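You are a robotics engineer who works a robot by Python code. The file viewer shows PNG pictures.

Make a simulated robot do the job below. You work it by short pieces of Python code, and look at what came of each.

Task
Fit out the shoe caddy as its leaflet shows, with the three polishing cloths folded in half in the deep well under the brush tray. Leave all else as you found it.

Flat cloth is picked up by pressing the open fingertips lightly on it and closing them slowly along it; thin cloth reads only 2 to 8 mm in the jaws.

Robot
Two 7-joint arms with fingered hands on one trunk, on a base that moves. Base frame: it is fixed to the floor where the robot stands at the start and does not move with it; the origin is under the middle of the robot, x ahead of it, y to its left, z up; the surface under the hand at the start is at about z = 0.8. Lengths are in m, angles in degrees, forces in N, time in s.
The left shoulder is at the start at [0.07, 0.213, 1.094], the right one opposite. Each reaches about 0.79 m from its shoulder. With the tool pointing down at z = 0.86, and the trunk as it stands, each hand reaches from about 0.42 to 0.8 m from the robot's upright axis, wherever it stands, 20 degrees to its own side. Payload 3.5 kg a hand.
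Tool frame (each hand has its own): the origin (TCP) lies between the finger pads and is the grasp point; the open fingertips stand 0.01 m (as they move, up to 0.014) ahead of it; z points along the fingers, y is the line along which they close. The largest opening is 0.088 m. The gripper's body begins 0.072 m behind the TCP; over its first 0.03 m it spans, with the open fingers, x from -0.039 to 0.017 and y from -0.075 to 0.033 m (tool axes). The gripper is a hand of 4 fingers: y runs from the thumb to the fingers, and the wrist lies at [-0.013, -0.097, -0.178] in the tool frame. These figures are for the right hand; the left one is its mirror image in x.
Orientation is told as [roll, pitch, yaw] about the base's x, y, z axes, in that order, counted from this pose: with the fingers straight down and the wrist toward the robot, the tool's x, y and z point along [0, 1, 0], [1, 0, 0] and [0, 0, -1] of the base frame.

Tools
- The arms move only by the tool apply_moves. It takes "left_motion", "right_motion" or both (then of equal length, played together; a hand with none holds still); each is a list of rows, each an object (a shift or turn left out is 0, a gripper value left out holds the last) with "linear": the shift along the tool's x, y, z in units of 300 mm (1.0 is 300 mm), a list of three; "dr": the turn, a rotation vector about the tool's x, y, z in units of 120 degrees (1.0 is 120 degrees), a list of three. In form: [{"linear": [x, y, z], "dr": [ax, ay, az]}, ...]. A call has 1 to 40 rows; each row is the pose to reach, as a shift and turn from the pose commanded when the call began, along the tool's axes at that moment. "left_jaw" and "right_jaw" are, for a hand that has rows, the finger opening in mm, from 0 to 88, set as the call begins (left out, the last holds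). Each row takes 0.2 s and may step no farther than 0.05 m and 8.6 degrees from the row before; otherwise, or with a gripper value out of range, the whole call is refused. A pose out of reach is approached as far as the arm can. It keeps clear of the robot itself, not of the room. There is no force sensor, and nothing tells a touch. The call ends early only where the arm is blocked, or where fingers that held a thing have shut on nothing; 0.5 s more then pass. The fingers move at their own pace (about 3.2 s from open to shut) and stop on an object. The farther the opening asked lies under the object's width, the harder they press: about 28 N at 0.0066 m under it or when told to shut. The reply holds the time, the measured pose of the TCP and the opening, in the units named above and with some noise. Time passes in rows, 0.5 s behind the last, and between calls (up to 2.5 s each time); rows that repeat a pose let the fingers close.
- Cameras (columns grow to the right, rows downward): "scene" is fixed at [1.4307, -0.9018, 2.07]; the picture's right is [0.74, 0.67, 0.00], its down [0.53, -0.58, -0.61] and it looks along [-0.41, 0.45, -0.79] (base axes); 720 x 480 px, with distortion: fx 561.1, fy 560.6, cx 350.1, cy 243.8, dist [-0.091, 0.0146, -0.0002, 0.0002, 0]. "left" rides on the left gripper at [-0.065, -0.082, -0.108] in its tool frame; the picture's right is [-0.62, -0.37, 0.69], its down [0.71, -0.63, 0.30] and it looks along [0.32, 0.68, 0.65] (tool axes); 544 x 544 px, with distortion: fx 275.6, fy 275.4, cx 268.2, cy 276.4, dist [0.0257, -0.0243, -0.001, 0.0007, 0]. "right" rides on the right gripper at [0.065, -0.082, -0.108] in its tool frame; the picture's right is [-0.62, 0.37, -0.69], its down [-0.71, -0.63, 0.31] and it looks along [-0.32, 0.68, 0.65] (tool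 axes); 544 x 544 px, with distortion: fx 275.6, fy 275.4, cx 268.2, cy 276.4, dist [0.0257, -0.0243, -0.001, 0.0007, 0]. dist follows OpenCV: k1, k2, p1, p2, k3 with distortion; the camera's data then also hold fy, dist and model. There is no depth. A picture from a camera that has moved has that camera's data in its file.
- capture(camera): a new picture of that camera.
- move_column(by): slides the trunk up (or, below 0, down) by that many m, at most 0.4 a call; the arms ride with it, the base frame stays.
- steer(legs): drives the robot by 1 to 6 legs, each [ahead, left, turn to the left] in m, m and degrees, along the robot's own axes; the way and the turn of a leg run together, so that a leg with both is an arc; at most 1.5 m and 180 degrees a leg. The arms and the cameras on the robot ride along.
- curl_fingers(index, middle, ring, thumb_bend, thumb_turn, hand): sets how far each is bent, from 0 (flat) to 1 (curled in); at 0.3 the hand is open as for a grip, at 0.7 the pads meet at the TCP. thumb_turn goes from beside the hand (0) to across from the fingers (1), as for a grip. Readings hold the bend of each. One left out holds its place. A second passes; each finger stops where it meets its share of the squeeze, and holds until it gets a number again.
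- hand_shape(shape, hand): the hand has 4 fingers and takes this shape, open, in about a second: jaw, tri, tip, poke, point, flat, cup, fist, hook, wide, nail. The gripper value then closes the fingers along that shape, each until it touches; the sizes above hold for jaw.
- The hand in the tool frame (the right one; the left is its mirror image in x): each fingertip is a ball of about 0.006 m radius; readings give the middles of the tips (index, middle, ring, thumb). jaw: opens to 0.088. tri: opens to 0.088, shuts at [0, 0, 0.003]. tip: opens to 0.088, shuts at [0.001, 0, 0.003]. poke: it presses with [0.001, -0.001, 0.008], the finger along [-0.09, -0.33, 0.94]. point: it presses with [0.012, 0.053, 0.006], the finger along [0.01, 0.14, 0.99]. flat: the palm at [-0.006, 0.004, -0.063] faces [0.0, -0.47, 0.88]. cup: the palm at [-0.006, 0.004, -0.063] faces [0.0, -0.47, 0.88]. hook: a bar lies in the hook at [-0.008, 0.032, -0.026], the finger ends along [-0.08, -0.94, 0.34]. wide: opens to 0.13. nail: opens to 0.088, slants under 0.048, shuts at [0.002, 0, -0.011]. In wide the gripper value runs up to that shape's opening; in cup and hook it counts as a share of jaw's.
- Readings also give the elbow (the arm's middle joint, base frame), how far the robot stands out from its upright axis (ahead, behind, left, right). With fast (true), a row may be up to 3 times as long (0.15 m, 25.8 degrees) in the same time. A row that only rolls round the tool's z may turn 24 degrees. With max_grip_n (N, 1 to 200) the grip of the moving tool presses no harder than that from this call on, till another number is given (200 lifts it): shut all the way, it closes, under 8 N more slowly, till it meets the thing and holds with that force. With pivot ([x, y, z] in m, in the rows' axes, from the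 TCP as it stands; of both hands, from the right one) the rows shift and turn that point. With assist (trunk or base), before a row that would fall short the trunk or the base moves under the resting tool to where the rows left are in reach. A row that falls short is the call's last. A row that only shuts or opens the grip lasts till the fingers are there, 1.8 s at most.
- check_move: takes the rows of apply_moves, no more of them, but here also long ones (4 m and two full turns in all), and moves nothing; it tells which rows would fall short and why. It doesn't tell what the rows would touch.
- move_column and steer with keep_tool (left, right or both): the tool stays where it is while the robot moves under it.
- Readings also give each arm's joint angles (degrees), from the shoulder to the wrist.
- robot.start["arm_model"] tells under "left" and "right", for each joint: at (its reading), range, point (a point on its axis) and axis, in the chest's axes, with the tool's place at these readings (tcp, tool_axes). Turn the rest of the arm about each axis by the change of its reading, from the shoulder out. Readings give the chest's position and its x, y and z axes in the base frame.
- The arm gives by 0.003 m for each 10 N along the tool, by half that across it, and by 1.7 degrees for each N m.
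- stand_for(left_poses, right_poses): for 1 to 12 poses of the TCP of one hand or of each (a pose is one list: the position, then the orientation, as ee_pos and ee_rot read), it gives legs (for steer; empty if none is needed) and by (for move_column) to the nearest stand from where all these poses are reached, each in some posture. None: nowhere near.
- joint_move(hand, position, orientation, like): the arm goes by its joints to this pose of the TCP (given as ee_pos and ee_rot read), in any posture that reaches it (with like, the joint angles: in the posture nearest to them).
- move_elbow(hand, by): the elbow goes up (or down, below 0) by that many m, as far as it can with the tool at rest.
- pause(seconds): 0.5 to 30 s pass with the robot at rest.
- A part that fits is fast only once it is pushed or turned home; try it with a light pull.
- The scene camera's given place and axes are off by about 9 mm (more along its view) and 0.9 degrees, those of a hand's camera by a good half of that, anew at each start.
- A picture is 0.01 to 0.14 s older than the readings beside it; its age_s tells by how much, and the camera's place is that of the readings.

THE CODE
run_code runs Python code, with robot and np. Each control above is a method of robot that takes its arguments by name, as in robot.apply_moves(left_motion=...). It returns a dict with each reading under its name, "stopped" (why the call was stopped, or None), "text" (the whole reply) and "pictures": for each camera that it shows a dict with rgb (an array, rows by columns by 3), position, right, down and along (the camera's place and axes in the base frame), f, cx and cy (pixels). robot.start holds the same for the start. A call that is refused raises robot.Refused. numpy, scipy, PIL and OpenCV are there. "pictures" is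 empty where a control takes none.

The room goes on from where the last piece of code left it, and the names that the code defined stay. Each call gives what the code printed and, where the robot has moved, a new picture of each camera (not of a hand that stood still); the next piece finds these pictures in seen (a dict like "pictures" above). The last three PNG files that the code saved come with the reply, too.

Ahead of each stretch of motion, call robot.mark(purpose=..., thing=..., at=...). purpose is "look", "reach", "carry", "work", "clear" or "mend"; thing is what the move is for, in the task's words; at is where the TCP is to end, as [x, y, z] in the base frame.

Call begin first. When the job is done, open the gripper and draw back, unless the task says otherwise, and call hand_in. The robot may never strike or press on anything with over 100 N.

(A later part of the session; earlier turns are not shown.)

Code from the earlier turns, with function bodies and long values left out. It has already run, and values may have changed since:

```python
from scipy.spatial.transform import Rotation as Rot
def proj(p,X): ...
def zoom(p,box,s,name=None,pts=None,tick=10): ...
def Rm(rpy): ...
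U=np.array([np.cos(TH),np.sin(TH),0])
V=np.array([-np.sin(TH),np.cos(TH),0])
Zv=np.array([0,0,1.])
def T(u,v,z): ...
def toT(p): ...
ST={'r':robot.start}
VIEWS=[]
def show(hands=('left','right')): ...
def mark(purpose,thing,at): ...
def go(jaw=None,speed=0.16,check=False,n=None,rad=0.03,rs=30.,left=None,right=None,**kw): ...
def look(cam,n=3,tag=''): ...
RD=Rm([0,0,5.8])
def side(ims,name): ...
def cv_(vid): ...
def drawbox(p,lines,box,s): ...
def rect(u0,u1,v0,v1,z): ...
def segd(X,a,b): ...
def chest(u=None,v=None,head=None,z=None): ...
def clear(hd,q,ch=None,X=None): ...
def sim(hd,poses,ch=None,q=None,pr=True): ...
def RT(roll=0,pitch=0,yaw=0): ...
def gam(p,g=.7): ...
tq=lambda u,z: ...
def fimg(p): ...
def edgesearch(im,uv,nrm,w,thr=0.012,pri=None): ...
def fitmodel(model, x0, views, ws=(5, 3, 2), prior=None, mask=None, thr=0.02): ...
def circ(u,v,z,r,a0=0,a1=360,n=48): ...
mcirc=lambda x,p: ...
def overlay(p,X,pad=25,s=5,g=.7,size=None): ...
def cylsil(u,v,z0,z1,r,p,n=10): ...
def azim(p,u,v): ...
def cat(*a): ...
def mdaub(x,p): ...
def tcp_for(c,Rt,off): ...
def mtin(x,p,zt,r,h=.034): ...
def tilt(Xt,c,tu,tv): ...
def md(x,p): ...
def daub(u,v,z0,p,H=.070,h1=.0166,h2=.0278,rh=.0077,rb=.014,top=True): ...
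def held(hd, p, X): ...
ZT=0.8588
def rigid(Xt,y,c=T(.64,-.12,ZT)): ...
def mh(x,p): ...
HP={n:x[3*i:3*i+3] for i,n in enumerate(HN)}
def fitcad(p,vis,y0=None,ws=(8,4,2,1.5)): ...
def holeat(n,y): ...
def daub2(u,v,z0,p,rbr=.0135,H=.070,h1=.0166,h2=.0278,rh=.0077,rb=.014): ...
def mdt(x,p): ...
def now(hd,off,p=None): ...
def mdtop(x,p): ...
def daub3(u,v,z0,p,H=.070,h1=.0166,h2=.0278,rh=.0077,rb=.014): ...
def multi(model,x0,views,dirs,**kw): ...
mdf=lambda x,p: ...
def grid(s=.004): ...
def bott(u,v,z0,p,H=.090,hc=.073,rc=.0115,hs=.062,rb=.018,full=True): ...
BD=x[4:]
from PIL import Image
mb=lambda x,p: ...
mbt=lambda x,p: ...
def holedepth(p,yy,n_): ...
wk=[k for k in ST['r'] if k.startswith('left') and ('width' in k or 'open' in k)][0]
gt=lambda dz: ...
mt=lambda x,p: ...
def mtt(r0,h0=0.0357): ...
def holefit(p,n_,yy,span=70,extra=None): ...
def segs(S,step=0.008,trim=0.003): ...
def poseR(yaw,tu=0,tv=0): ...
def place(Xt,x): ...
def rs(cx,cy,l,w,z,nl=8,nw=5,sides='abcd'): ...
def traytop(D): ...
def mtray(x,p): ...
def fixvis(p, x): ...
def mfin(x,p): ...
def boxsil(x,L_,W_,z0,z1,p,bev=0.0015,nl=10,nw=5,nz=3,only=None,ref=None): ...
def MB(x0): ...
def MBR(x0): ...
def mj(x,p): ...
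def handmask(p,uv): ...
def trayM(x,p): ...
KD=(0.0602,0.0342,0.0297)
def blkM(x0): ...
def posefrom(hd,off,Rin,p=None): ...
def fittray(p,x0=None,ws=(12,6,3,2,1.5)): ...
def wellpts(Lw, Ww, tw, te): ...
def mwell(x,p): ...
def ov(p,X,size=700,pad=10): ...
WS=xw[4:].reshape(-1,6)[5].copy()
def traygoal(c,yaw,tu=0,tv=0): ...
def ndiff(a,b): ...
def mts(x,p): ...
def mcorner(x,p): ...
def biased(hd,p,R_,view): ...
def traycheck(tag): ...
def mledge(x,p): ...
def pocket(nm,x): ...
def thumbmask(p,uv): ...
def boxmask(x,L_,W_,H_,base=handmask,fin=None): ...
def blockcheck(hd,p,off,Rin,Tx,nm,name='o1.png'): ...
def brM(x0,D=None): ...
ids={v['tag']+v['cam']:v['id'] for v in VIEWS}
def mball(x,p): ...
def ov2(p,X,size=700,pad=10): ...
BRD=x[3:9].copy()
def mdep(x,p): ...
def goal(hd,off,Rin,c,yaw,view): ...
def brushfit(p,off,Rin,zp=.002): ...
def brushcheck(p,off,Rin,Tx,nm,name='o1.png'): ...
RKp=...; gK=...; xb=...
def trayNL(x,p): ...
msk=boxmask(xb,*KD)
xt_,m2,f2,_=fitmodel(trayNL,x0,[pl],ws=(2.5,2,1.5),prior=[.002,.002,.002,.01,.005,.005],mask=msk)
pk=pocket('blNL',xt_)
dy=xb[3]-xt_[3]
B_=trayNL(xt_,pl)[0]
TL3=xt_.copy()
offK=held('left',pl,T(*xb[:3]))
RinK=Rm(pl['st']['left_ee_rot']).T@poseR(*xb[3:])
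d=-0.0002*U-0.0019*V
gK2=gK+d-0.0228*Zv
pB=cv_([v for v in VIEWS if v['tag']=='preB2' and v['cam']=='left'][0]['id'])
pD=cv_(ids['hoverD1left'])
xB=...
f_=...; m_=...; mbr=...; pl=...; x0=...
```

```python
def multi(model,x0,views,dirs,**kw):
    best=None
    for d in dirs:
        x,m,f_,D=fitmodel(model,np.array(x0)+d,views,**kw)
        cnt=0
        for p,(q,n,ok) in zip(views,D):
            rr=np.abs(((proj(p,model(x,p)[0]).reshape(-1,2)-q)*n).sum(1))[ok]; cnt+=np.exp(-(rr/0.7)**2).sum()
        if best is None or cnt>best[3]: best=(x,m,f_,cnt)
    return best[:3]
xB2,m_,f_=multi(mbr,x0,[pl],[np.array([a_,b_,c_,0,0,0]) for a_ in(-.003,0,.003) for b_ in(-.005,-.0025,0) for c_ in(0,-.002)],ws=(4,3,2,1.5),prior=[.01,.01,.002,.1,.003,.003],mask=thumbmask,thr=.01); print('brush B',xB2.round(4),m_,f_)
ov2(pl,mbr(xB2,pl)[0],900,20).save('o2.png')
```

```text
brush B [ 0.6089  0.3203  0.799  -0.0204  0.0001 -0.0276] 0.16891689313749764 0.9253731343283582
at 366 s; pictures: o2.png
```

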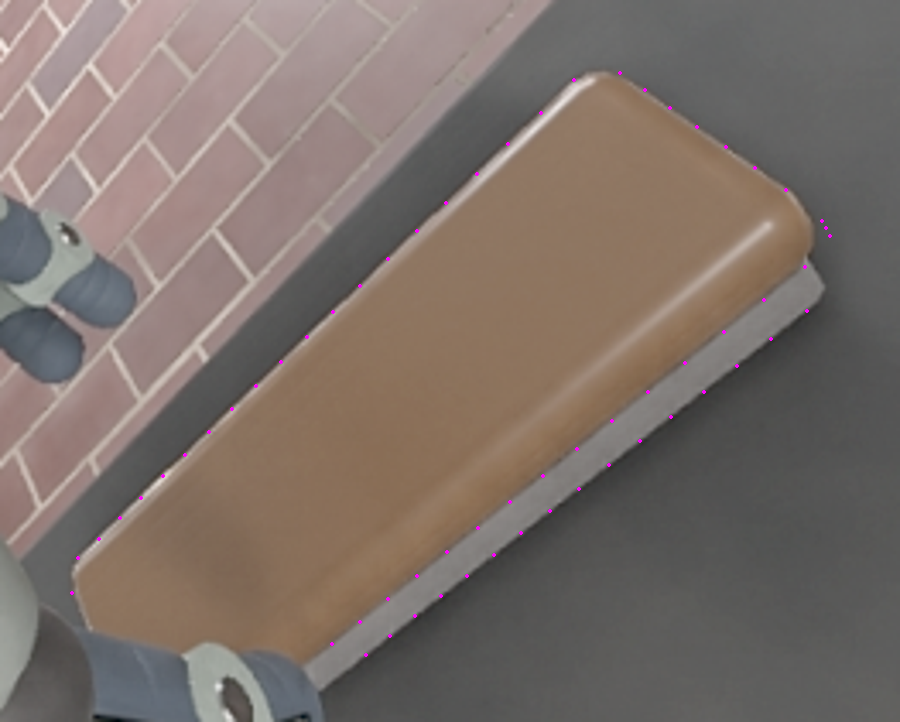

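```python
xa=np.array([xB2[0],xB2[1]-0.0002,0.798,xB2[3],0,0]); RBb=RT(0,0,np.degrees(xa[3])+90)
gL,RBc=biased('left',T(*xa[:3])+poseR(xa[3])@np.array([-0.021,0,0.0310]),RBb,pl); print(toT(gL))
r=go(left=[(gL,RBc)],speed=0.1)
r=go(left=[(gL,RBc)],jaw=0,n=2,max_grip_n=20); show(['left'])
pl=look('left',3,'gripBr'); mbr=brM(xa)
xa2,m_,f_=multi(mbr,xa,[pl],[np.array([a_,b_,0,0,0,0]) for a_ in(-.002,0,.002) for b_ in(-.002,0,.002)],ws=(4,3,2,1.5),prior=[.01,.01,.0007,.1,.01,.01],mask=thumbmask,thr=.01); print('brush',xa2.round(4),m_,f_)
offA=held('left',pl,T(*xa2[:3])); RinA=Rm(pl['st']['left_ee_rot']).T@poseR(*xa2[3:]); print(offA)
ov2(pl,mbr(xa2,pl)[0],900,20).save('o2.png')
if 0.028<ST['r'][wk]<0.04 and f_>0.7:
    tL=toT(gL); pk=pocket('brFL',TL3)
    mark('carry','brush',T(pk[0],pk[1]+0.021,0.884))
    r=go(left=[(T(tL[0],tL[1],0.89),RBc),(T(0.63,0.12,0.99),RT(0,0,55))],speed=0.16,rad=0.04); show(['left'])
    pl=look('left',3,'upBr'); xb,f_,mbr=brushfit(pl,offA,RinA)
    ov2(pl,mbr(xb,pl)[0],900,20).save('o1.png')
```

```text
[0.5884 0.3231 0.8273]
t 368.7 stopped None base [ 0.1284 -0.3553] 5.8 chest z 1.159
left T [0.5873 0.321  0.8291] rot [0.1, -0.2, 94.8] err [-0.0011 -0.0022  0.0018] w 0.0325 elb [0.398 0.073 1.167] q [100.0, 50.0, 20.2, 47.0, 47.1, -6.2, 9.4]
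   tips [[-0.0079, 0.0224, 0.0034], [0.0064, 0.0224, 0.0023], [0.0207, -0.0066, -0.0515], [-0.0001, -0.0265, 0.0031]]
brush [ 0.6068  0.3191  0.7972 -0.0278  0.0149 -0.0031] 0.07439992464595381 0.9655172413793104
[-0.0195 -0.0017  0.0319]
t 372.2 stopped None base [ 0.1284 -0.3553] 5.8 chest z 1.1595
left T [0.6297 0.1173 0.9912] rot [0.2, 0.1, 60.9] err [-0.0003 -0.0027  0.0012] w 0.0321 elb [0.337 0.073 1.304] q [144.1, 50.2, 22.4, 98.0, 64.8, 8.9, -0.3]
   tips [[-0.0079, 0.0224, 0.0034], [0.0064, 0.0224, 0.0023], [0.0221, -0.0044, -0.055], [-0.0009, -0.0265, 0.0032]]
pred [ 0.6446  0.1048  0.9593 -0.6195  0.0151 -0.0076] 
brush [ 0.6439  0.106   0.9593 -0.5959  0.0031 -0.0574] 0.12 0.95
at 372 s; pictures: scene, left, o2.png, o1.png
```

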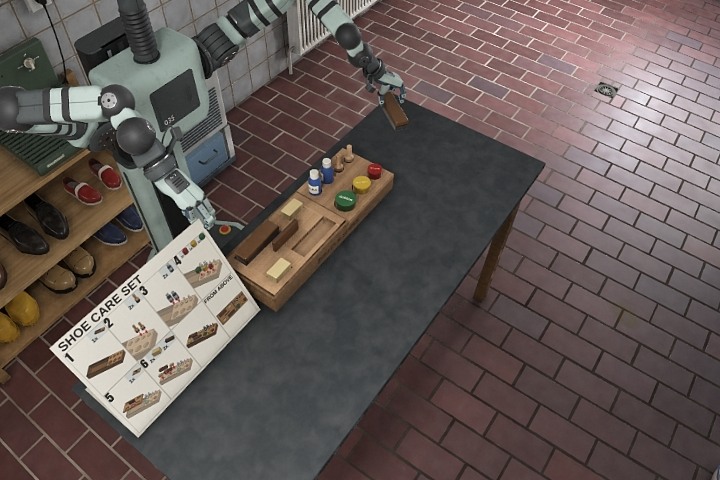

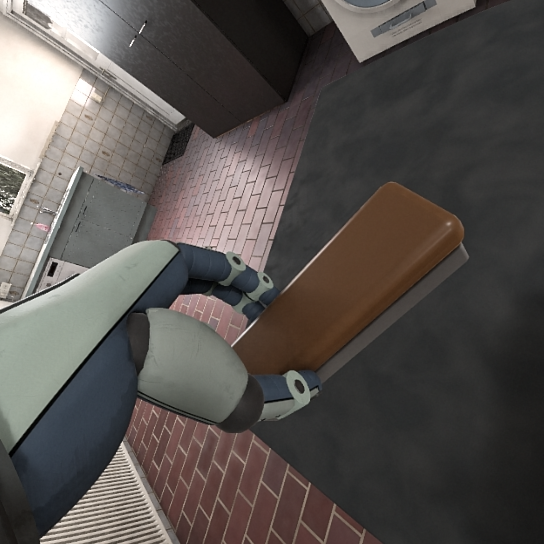

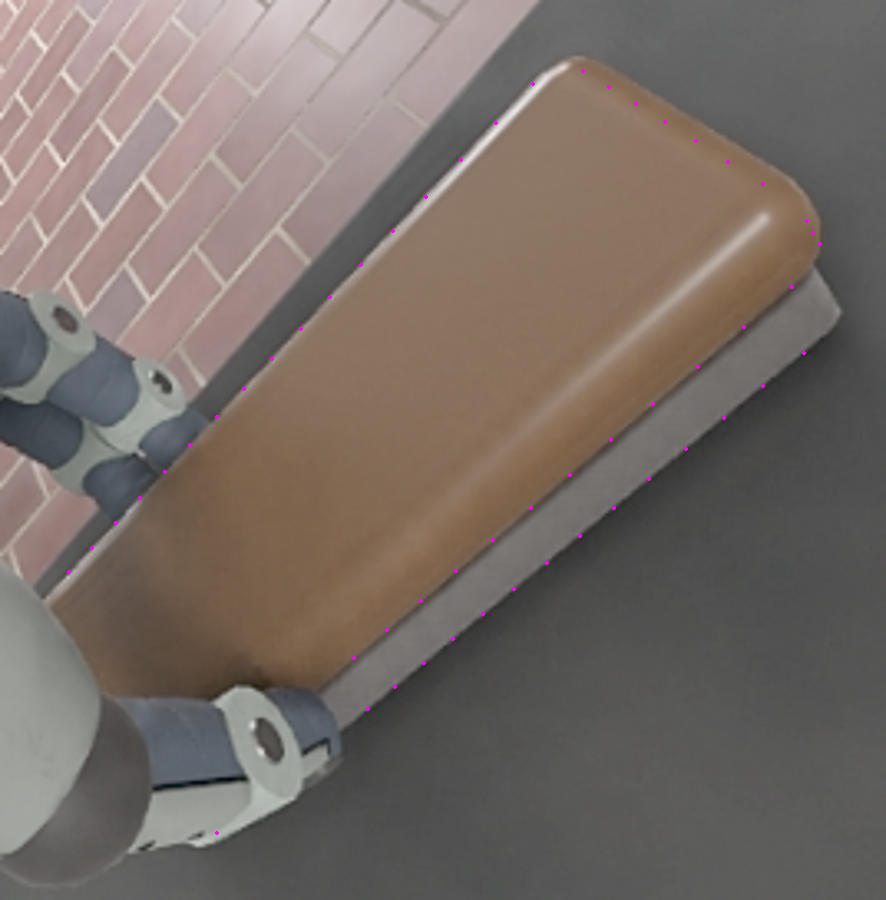

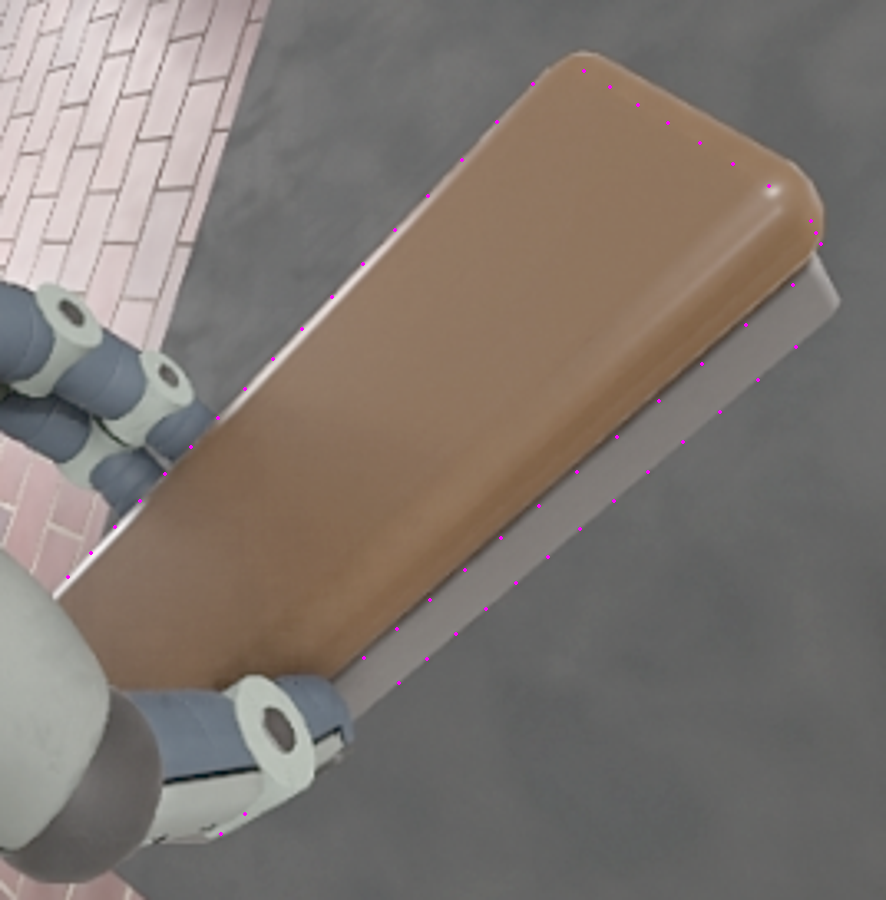

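```python
def brushfit(p,off,Rin,zp=.002):
    x0=posefrom('left',off,Rin,p); mbr=brM(x0); ax=np.array([np.cos(x0[3]),np.sin(x0[3])])
    ds=[np.r_[c_*ax,-abs(b_)*0.018,a_,b_*ax] for a_ in(-.02,0,.02) for b_ in(-.03,0,.03) for c_ in(-.003,0,.003)]
    xb,m_,f_=multi(mbr,x0,[p],ds,ws=(6,3,2,1.5),prior=[.004,.004,zp,.1,.04,.04],mask=thumbmask,thr=.01)
    print('pred',x0.round(4),'\nbrush',xb.round(4),round(m_,2),round(f_,2)); return xb,f_,mbr
xb,f_,mbr=brushfit(pl,offA,RinA,zp=.001)
offA=held('left',pl,T(*xb[:3])); RinA=Rm(pl['st']['left_ee_rot']).T@poseR(*xb[3:]); print(offA)
ov2(pl,mbr(xb,pl)[0],700,20).save('o2.png')
gA,RAp=goal('left',offA,RinA,pk+[0,0,0.016],TL3[3]-np.pi,pl); tA=toT(gA); print(tA,Rot.from_matrix(RAp@RD.T).as_rotvec(degrees=True))
if f_>0.75 and -0.025<offA[0]<-0.019 and np.linalg.norm(Rot.from_matrix(RAp@RD.T).as_rotvec(degrees=True))<7:
    r=go(left=[(T(0.70,-0.2,0.985),RAp),(T(tA[0],tA[1],0.96),RAp),(gA,RAp)],speed=0.16,rad=0.04)
    show(['left'])
    pl=look('left',3,'overBr'); s3=look('scene',4,'overBr')
    xb,TL4,pk,dy=brushcheck(pl,offA,RinA,TL3*np.array([1,1,1,1,0,0]),'brFL')
```

```text
pred [ 0.6446  0.1048  0.9593 -0.6195  0.0151 -0.0076] 
brush [ 0.6439  0.106   0.9594 -0.5957  0.0037 -0.0577] 0.11 0.98
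[-0.0182 -0.001   0.0318]
[ 0.703  -0.3182  0.9093] [-2.1446  2.2562  0.4166]
at 372 s; pictures: o2.png
```

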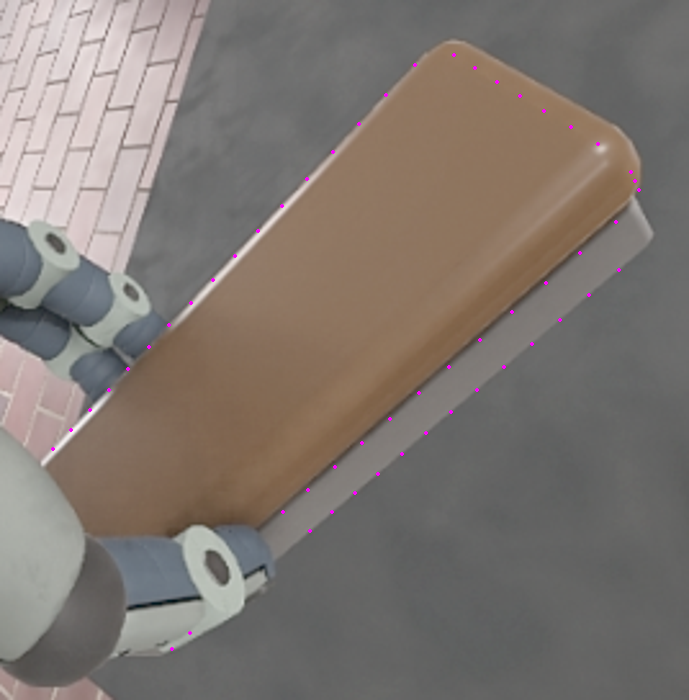

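```python
def brM(x0,D=None):
    def m(x,p):
        d=BRD; ref=(x0,BRD[0],BRD[1])
        S=boxsil(x,d[0],d[1],d[3],d[2],p,bev=.004,nl=20,nw=12,ref=ref,only='top')+boxsil(x,d[0],d[1],d[3],d[2],p,bev=.004,nl=20,nw=12,ref=ref,only='bot')
        if p['cam']!='scene': S+=boxsil(x,d[4],d[5],0,d[3],p,bev=.001,nl=20,nw=7,ref=ref,only='bot')
        return place(segs(S,trim=.008),x[:6])
    return m
offA=offA+np.array([-0.003,0,0])
xb,f_,mbr=brushfit(pl,offA,RinA,zp=.001)
offA=held('left',pl,T(*xb[:3])); RinA=Rm(pl['st']['left_ee_rot']).T@poseR(*xb[3:]); print(offA)
ov2(pl,mbr(xb,pl)[0],700,20).save('o2.png')
gA,RAp=goal('left',offA,RinA,pk+[0,0,0.016],TL3[3]-np.pi,pl); tA=toT(gA); print(tA,Rot.from_matrix(RAp@RD.T).as_rotvec(degrees=True))
if f_>0.75 and -0.025<offA[0]<-0.019 and np.linalg.norm(Rot.from_matrix(RAp@RD.T).as_rotvec(degrees=True))<7:
    r=go(left=[(T(0.70,-0.2,0.985),RAp),(T(tA[0],tA[1],0.96),RAp),(gA,RAp)],speed=0.16,rad=0.04)
    show(['left'])
    pl=look('left',3,'overBr'); s3=look('scene',4,'overBr')
    xb,TL4,pk,dy=brushcheck(pl,offA,RinA,TL3*np.array([1,1,1,1,0,0]),'brFL')
```

```text
pred [ 0.6463  0.1043  0.9593 -0.5949  0.0037 -0.0576] 
brush [ 0.6462  0.1044  0.9593 -0.59    0.0115 -0.0622] 0.1 0.98
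[-0.0211 -0.0011  0.0319]
[ 0.7031 -0.315   0.9091] [-2.6454  2.1676  0.0862]
t 377.3 stopped None base [ 0.1284 -0.3553] 5.8 chest z 1.1591
left T [ 0.7025 -0.3173  0.91  ] rot [-2.3, 2.4, 5.7] err [-0.0006 -0.0023  0.0009] w 0.0321 elb [ 0.472 -0.134  1.274] q [116.7, 6.6, 47.0, 91.3, 44.2, 8.8, -4.6]
   tips [[-0.0079, 0.0224, 0.0034], [0.0064, 0.0224, 0.0023], [0.0221, -0.0044, -0.055], [-0.0009, -0.0265, 0.0032]]
pred [ 0.7001 -0.3397  0.8791 -1.5524 -0.0043 -0.0014] 
brush [ 0.7002 -0.3405  0.8787 -1.5542  0.0285  0.0021] 0.15 0.95
tray [ 0.6483 -0.3961  0.8632  1.5949 -0.0011 -0.0012] 0.97 
brush-pocket [ 0.0008 -0.0009  0.0155] yaw -0.0075
at 377 s; pictures: scene, left, o2.png, o1.png
```

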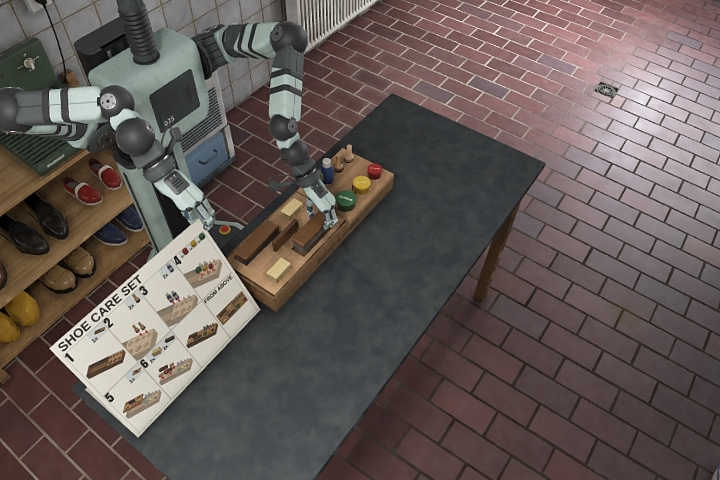

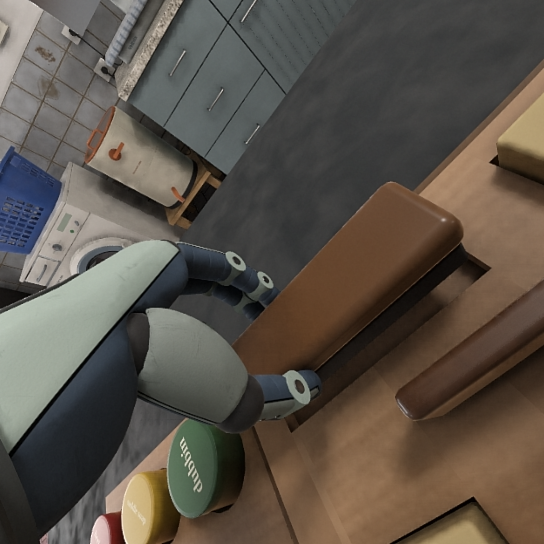

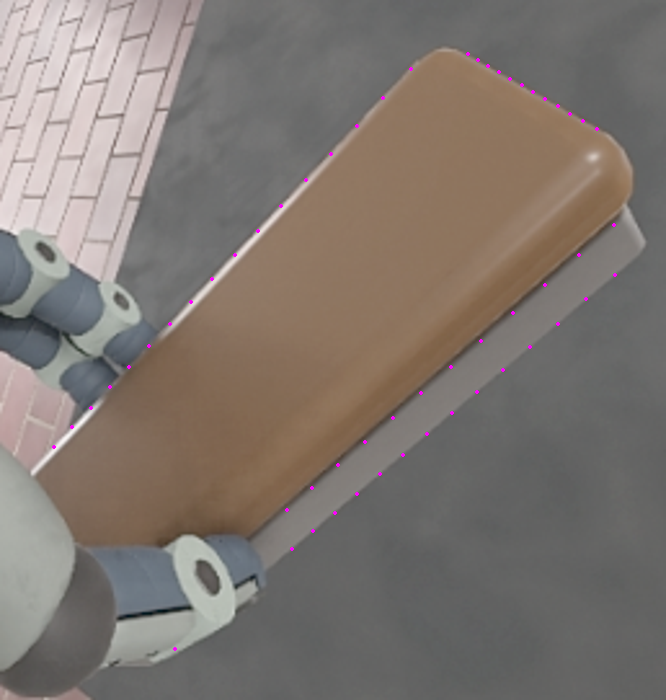

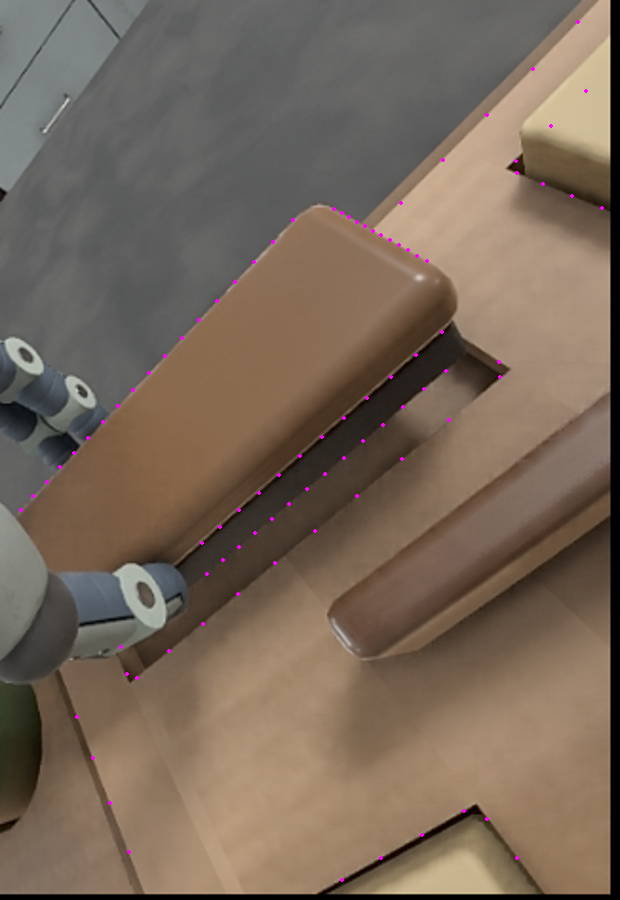

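```python
offA=held('left',pl,T(*xb[:3])); RinA=Rm(pl['st']['left_ee_rot']).T@poseR(*xb[3:])
d=-0.0007*U+0.0009*V
gA2=gA+d-0.026*Zv
mark('carry','brush',gA2)
r=go(left=[(gA+d-0.009*Zv,RAp),(gA2,RAp)],n=4,rad=0.002)
show(['left'])
pl=look('left',3,'inBr')
xb,TL4,pk,dy=brushcheck(pl,offA,RinA,TL4,'brFL')
```

```text
t 378.5 stopped None base [ 0.1284 -0.3553] 5.8 chest z 1.1592
left T [ 0.7021 -0.3161  0.8856] rot [-2.3, 2.3, 5.8] err [-0.0003 -0.0019  0.0025] w 0.0321 elb [ 0.479 -0.137  1.259] q [113.6, 5.9, 45.4, 90.4, 42.4, 11.3, -4.7]
   tips [[-0.0079, 0.0224, 0.0034], [0.0074, 0.022, 0.0027], [0.0221, -0.0044, -0.055], [-0.0009, -0.0265, 0.0032]]
pred [ 0.6998 -0.3393  0.8543 -1.5524  0.0268  0.0021] 
brush [ 0.6974 -0.3385  0.8564 -1.5502  0.0727 -0.0071] 0.17 0.9
tray [ 0.6483 -0.3966  0.8636  1.5967 -0.0009 -0.0022] 1.0 
brush-pocket [-0.0019  0.0014 -0.0072] yaw -0.0053
at 378 s; pictures: scene, left, o1.png
```

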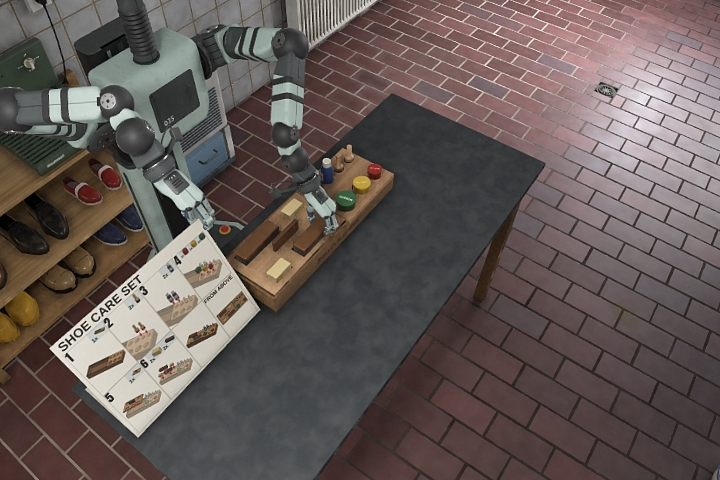

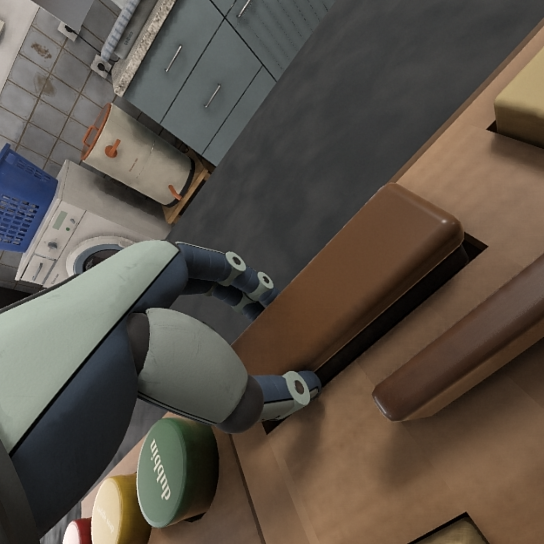

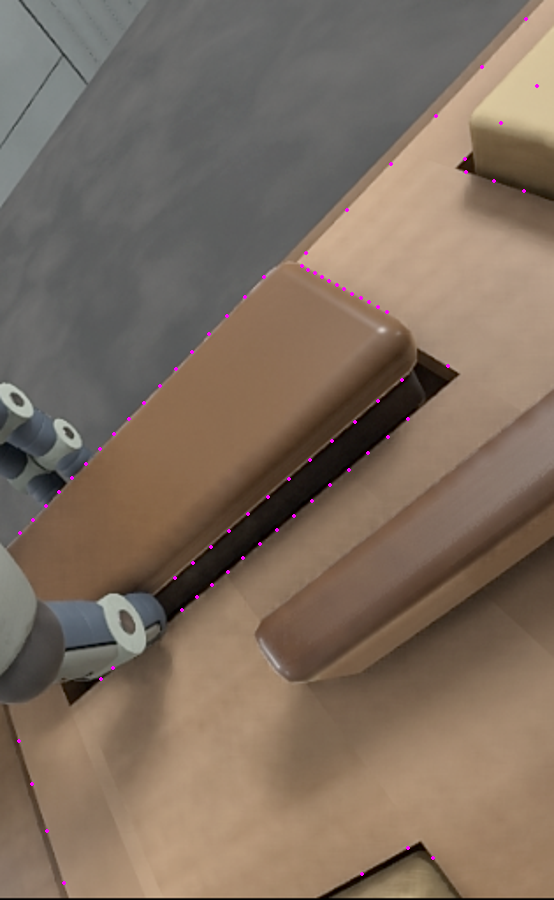

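```python
endL=T(0.60,-0.17,1.15)
mark('clear','brush',endL)
r=go(left=[(gA2,RAp)],n=1,jaw=56); show(['left'])
if ST['r'][wk]>0.05:
    tA=toT(gA2)
    r=go(left=[(T(tA[0],tA[1],0.99),RAp),(endL,RT(0,0,-10))],speed=0.17,rad=0.04,jaw=80); show()
    pl=look('left',4,'end'); pr=look('right',4,'end'); s3=look('scene',8,'end')
    zoom(gam(s3,.8),(205,130,410,320),6,'o1.png')
    Image.fromarray(gam(pl)['rgb']).resize((1088,1088),Image.LANCZOS).save('o2.png')
```

```text
t 379.8 stopped None base [ 0.1284 -0.3553] 5.8 chest z 1.1591
left T [ 0.7019 -0.316   0.8845] rot [-2.3, 2.4, 5.7] err [-0.0005 -0.0019  0.0014] w 0.0546 elb [ 0.479 -0.137  1.259] q [113.6, 6.0, 45.4, 90.4, 42.3, 11.3, -4.7]
   tips [[-0.0081, 0.0332, 0.003], [0.0071, 0.0325, 0.0024], [0.0216, -0.0059, -0.049], [-0.0017, -0.0363, 0.0019]]
t 383.0 stopped None base [ 0.1284 -0.3553] 5.8 chest z 1.1596
left T [ 0.599  -0.1717  1.1507] rot [0.1, 0.0, -4.2] err [-0.001  -0.0017  0.0007] w 0.0789 elb [0.306 0.032 1.371] q [157.6, 41.7, 52.5, 116.4, 60.3, -15.3, -26.5]
   tips [[-0.0073, 0.0458, 0.0033], [0.0071, 0.0457, 0.0027], [0.0205, -0.0054, -0.0471], [-0.0007, -0.0461, 0.0016]]
right T [ 0.6441 -0.6334  1.18  ] rot [0.4, -0.1, 6.1] err [-0.0009 -0.0034  0.    ] w 0.0502 elb [ 0.298 -0.751  1.375] q [160.6, 40.7, 40.6, 100.1, 59.7, -20.2, -36.1]
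   tips [[0.0079, 0.0309, 0.0042], [-0.0075, 0.0305, 0.0032], [-0.0214, -0.0062, -0.0472], [-0.0003, -0.0318, 0.0024]]
at 383 s; pictures: scene, left, o1.png, o2.png
```

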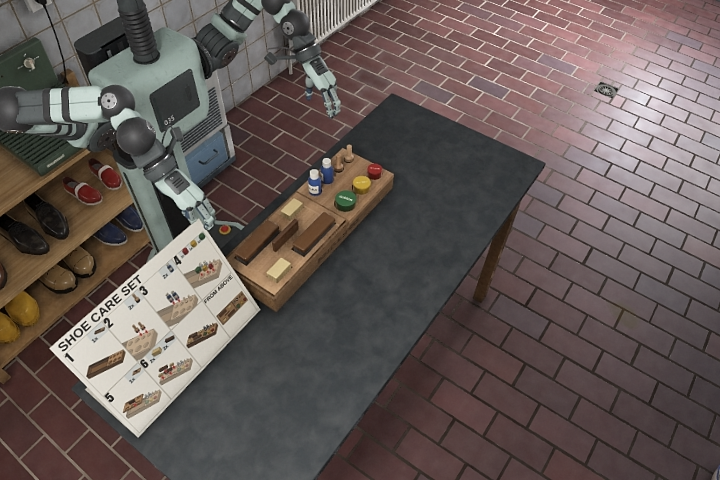

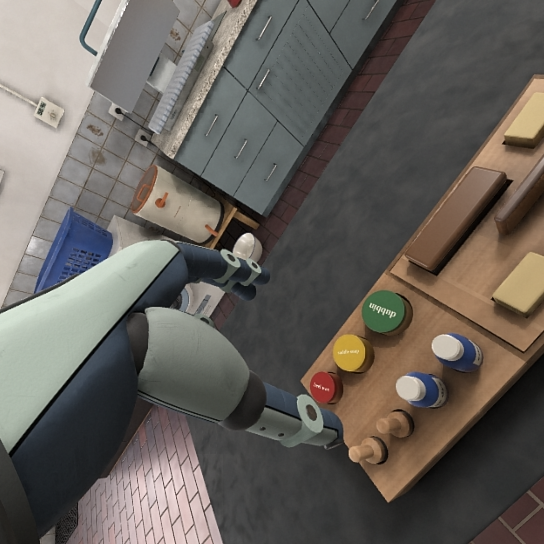

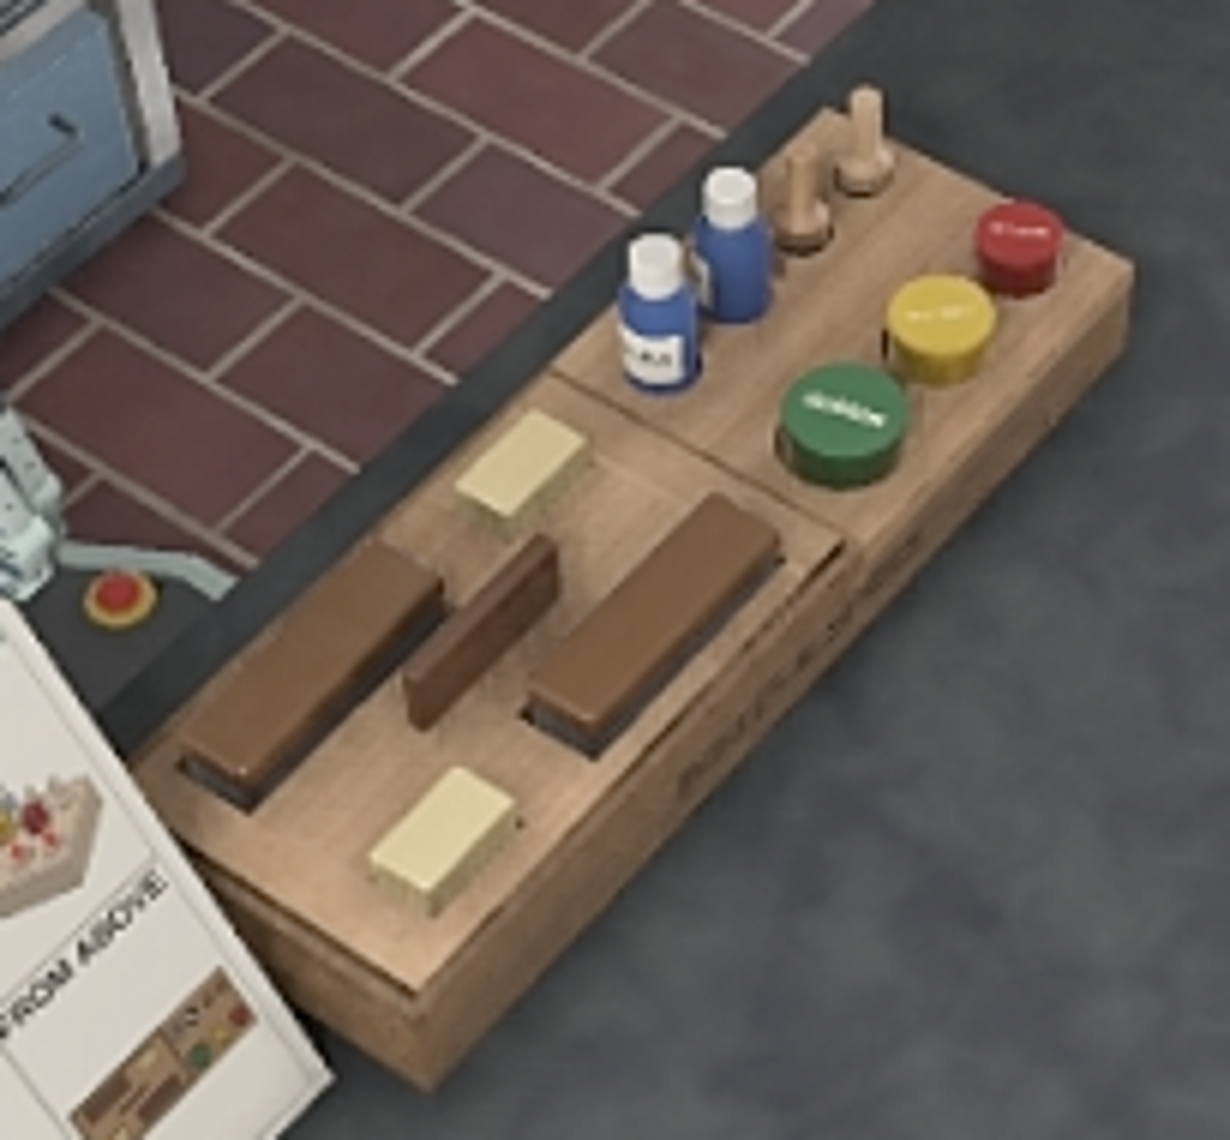

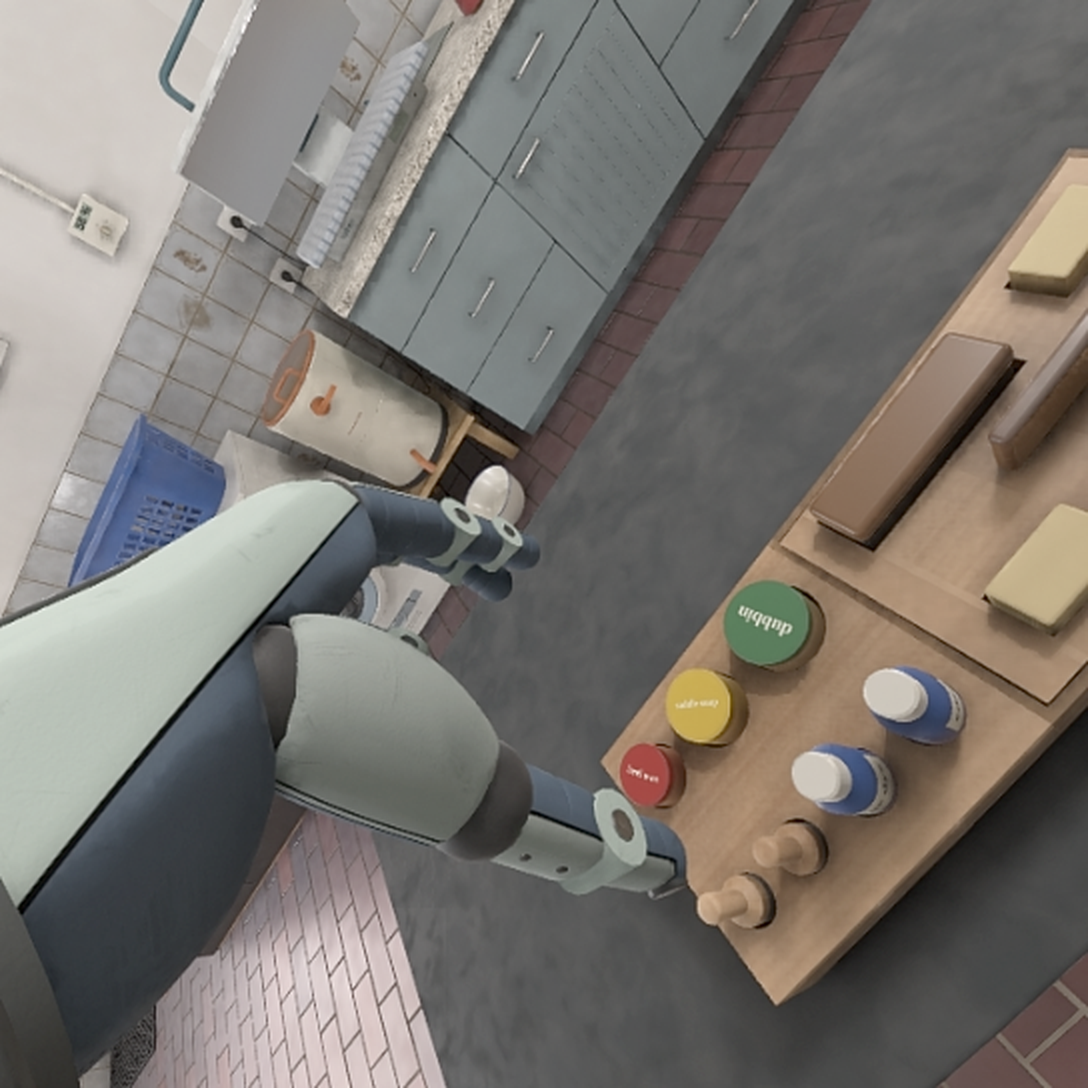

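```python
ids={v['tag']+v['cam']:v['id'] for v in VIEWS}
# offsets of the left view from the tray
xtl,_,f1=multi(trayM,TL3*np.array([1,1,1,1,0,0]),[pl],[np.array([a_,b_,0,0,0,0]) for a_ in(-.002,0,.002) for b_ in(-.002,0,.002)],ws=(3,2,1.5),prior=[.005,.005,.002,.01,.003,.003],mask=handmask)
xts,_,f2=multi(mts,np.r_[WS[:2],.8618,1.59,0,0],[s3],[np.array([a_,b_,0,0,0,0]) for a_ in(-.001,.001) for b_ in(-.001,.001)],ws=(3,3),prior=[.01,.01,.0003,.05,.002,.002])
o=xtl[:3]-xts[:3]; print(xtl.round(4),xts.round(4),o.round(4))
sh=lambda x,p: np.r_[x[:3]+(o if p['cam']=='left' else 0),x[3:]]
allX={'left':[],'scene':[]}
def chk(nm,mod,x0,ref,pri):
    m=lambda x,p: mod(sh(x,p),p)
    x,m_,f_=multi(m,x0,[pl,s3],[np.r_[0,0,c_,np.zeros(len(x0)-3)] for c_ in(0,.004,.008,.013)],ws=(3,2,1.5),prior=pri,mask=handmask)
    print(nm,'offset',(x[:2]-x0[:2]).round(4),'depth',round(ref-x[2],4),round(f_,2))
    for p in(pl,s3): allX[p['cam']].append(m(x,p)[0])
for nm,r0 in(('holeRed',.022),('holeYel',.0259),('holeGrn',.0297)):
    chk(nm,lambda x,p,r0=r0: cat(circ(x[0],x[1],x[2]+.035,r0,n=40)),np.r_[HP[nm][:2],ZT-.014],ZT,[.003,.003,.01])
for nm in('holeB1','holeB2'):
    chk(nm,lambda x,p: cat(circ(x[0],x[1],x[2]+BD[0]-.0006,BD[2]-.0003,azim(p,x[0],x[1])+95,azim(p,x[0],x[1])+265,16),circ(x[0],x[1],x[2]+BD[1],BD[2],azim(p,x[0],x[1])-80,azim(p,x[0],x[1])+80,12),cylsil(x[0],x[1],x[2]+.02,x[2]+.058,BD[3],p,8)),np.r_[HP[nm][:2],ZT-.014],ZT,[.003,.003,.01])
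for nm,(l_,w_,h_,b_) in(('brFL',(*BRD[:3],.004)),('brNR',(*BRD[:3],.004)),('blFR',(*KD,.002)),('blNL',(*KD,.002))):
    x0=np.r_[pocket(nm,xts)[:2],xts[2]-.011,xts[3],0,0]
    def mod(x,p,l_=l_,w_=w_,h_=h_,b_=b_,x0=x0):
        S=boxsil(x,l_,w_,0,h_,p,bev=b_,nl=12,nw=6,ref=(x0,l_,w_),only='top')
        if l_>.1: S+=boxsil(x,l_,w_,BRD[3],h_,p,bev=b_,nl=12,nw=6,ref=(x0,l_,w_),only='bot')
        return place(segs(S,trim=.006),x)
    chk(nm,mod,x0,xts[2],[.003,.003,.01,.03,.01,.01])
side([ov(p,np.concatenate(allX[p['cam']]),850,15) for p in(pl,s3)],'o1.png')
Image.fromarray(ndiff(cv_(0),s3)).resize((1440,960)).save('o2.png')
zoom(gam(s3,.9),(40,210,270,445),5,'o3.png')
```

```text
[ 0.6509 -0.3996  0.8619  1.5913 -0.0002 -0.0003] [ 0.648  -0.4002  0.8618  1.5956  0.0002  0.0061] [0.003  0.0006 0.0001]
holeRed offset [-0.0017  0.0007] depth 0.0143 0.93
holeYel offset [-0.0004  0.0008] depth 0.0143 0.96
holeGrn offset [-0.0008  0.0017] depth 0.014 0.94
holeB1 offset [-0.0025 -0.0005] depth 0.0143 0.92
holeB2 offset [-0.0031 -0.0003] depth 0.0138 0.88
brFL offset [0.0015 0.0021] depth -0.0009 0.95
brNR offset [-0.0072 -0.0001] depth 0.0111 0.88
blFR offset [-0.0016  0.0008] depth 0.0126 1.0
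blNL offset [-0.0003  0.0001] depth 0.0121 1.0
at 383 s; pictures: o1.png, o2.png, o3.png
```

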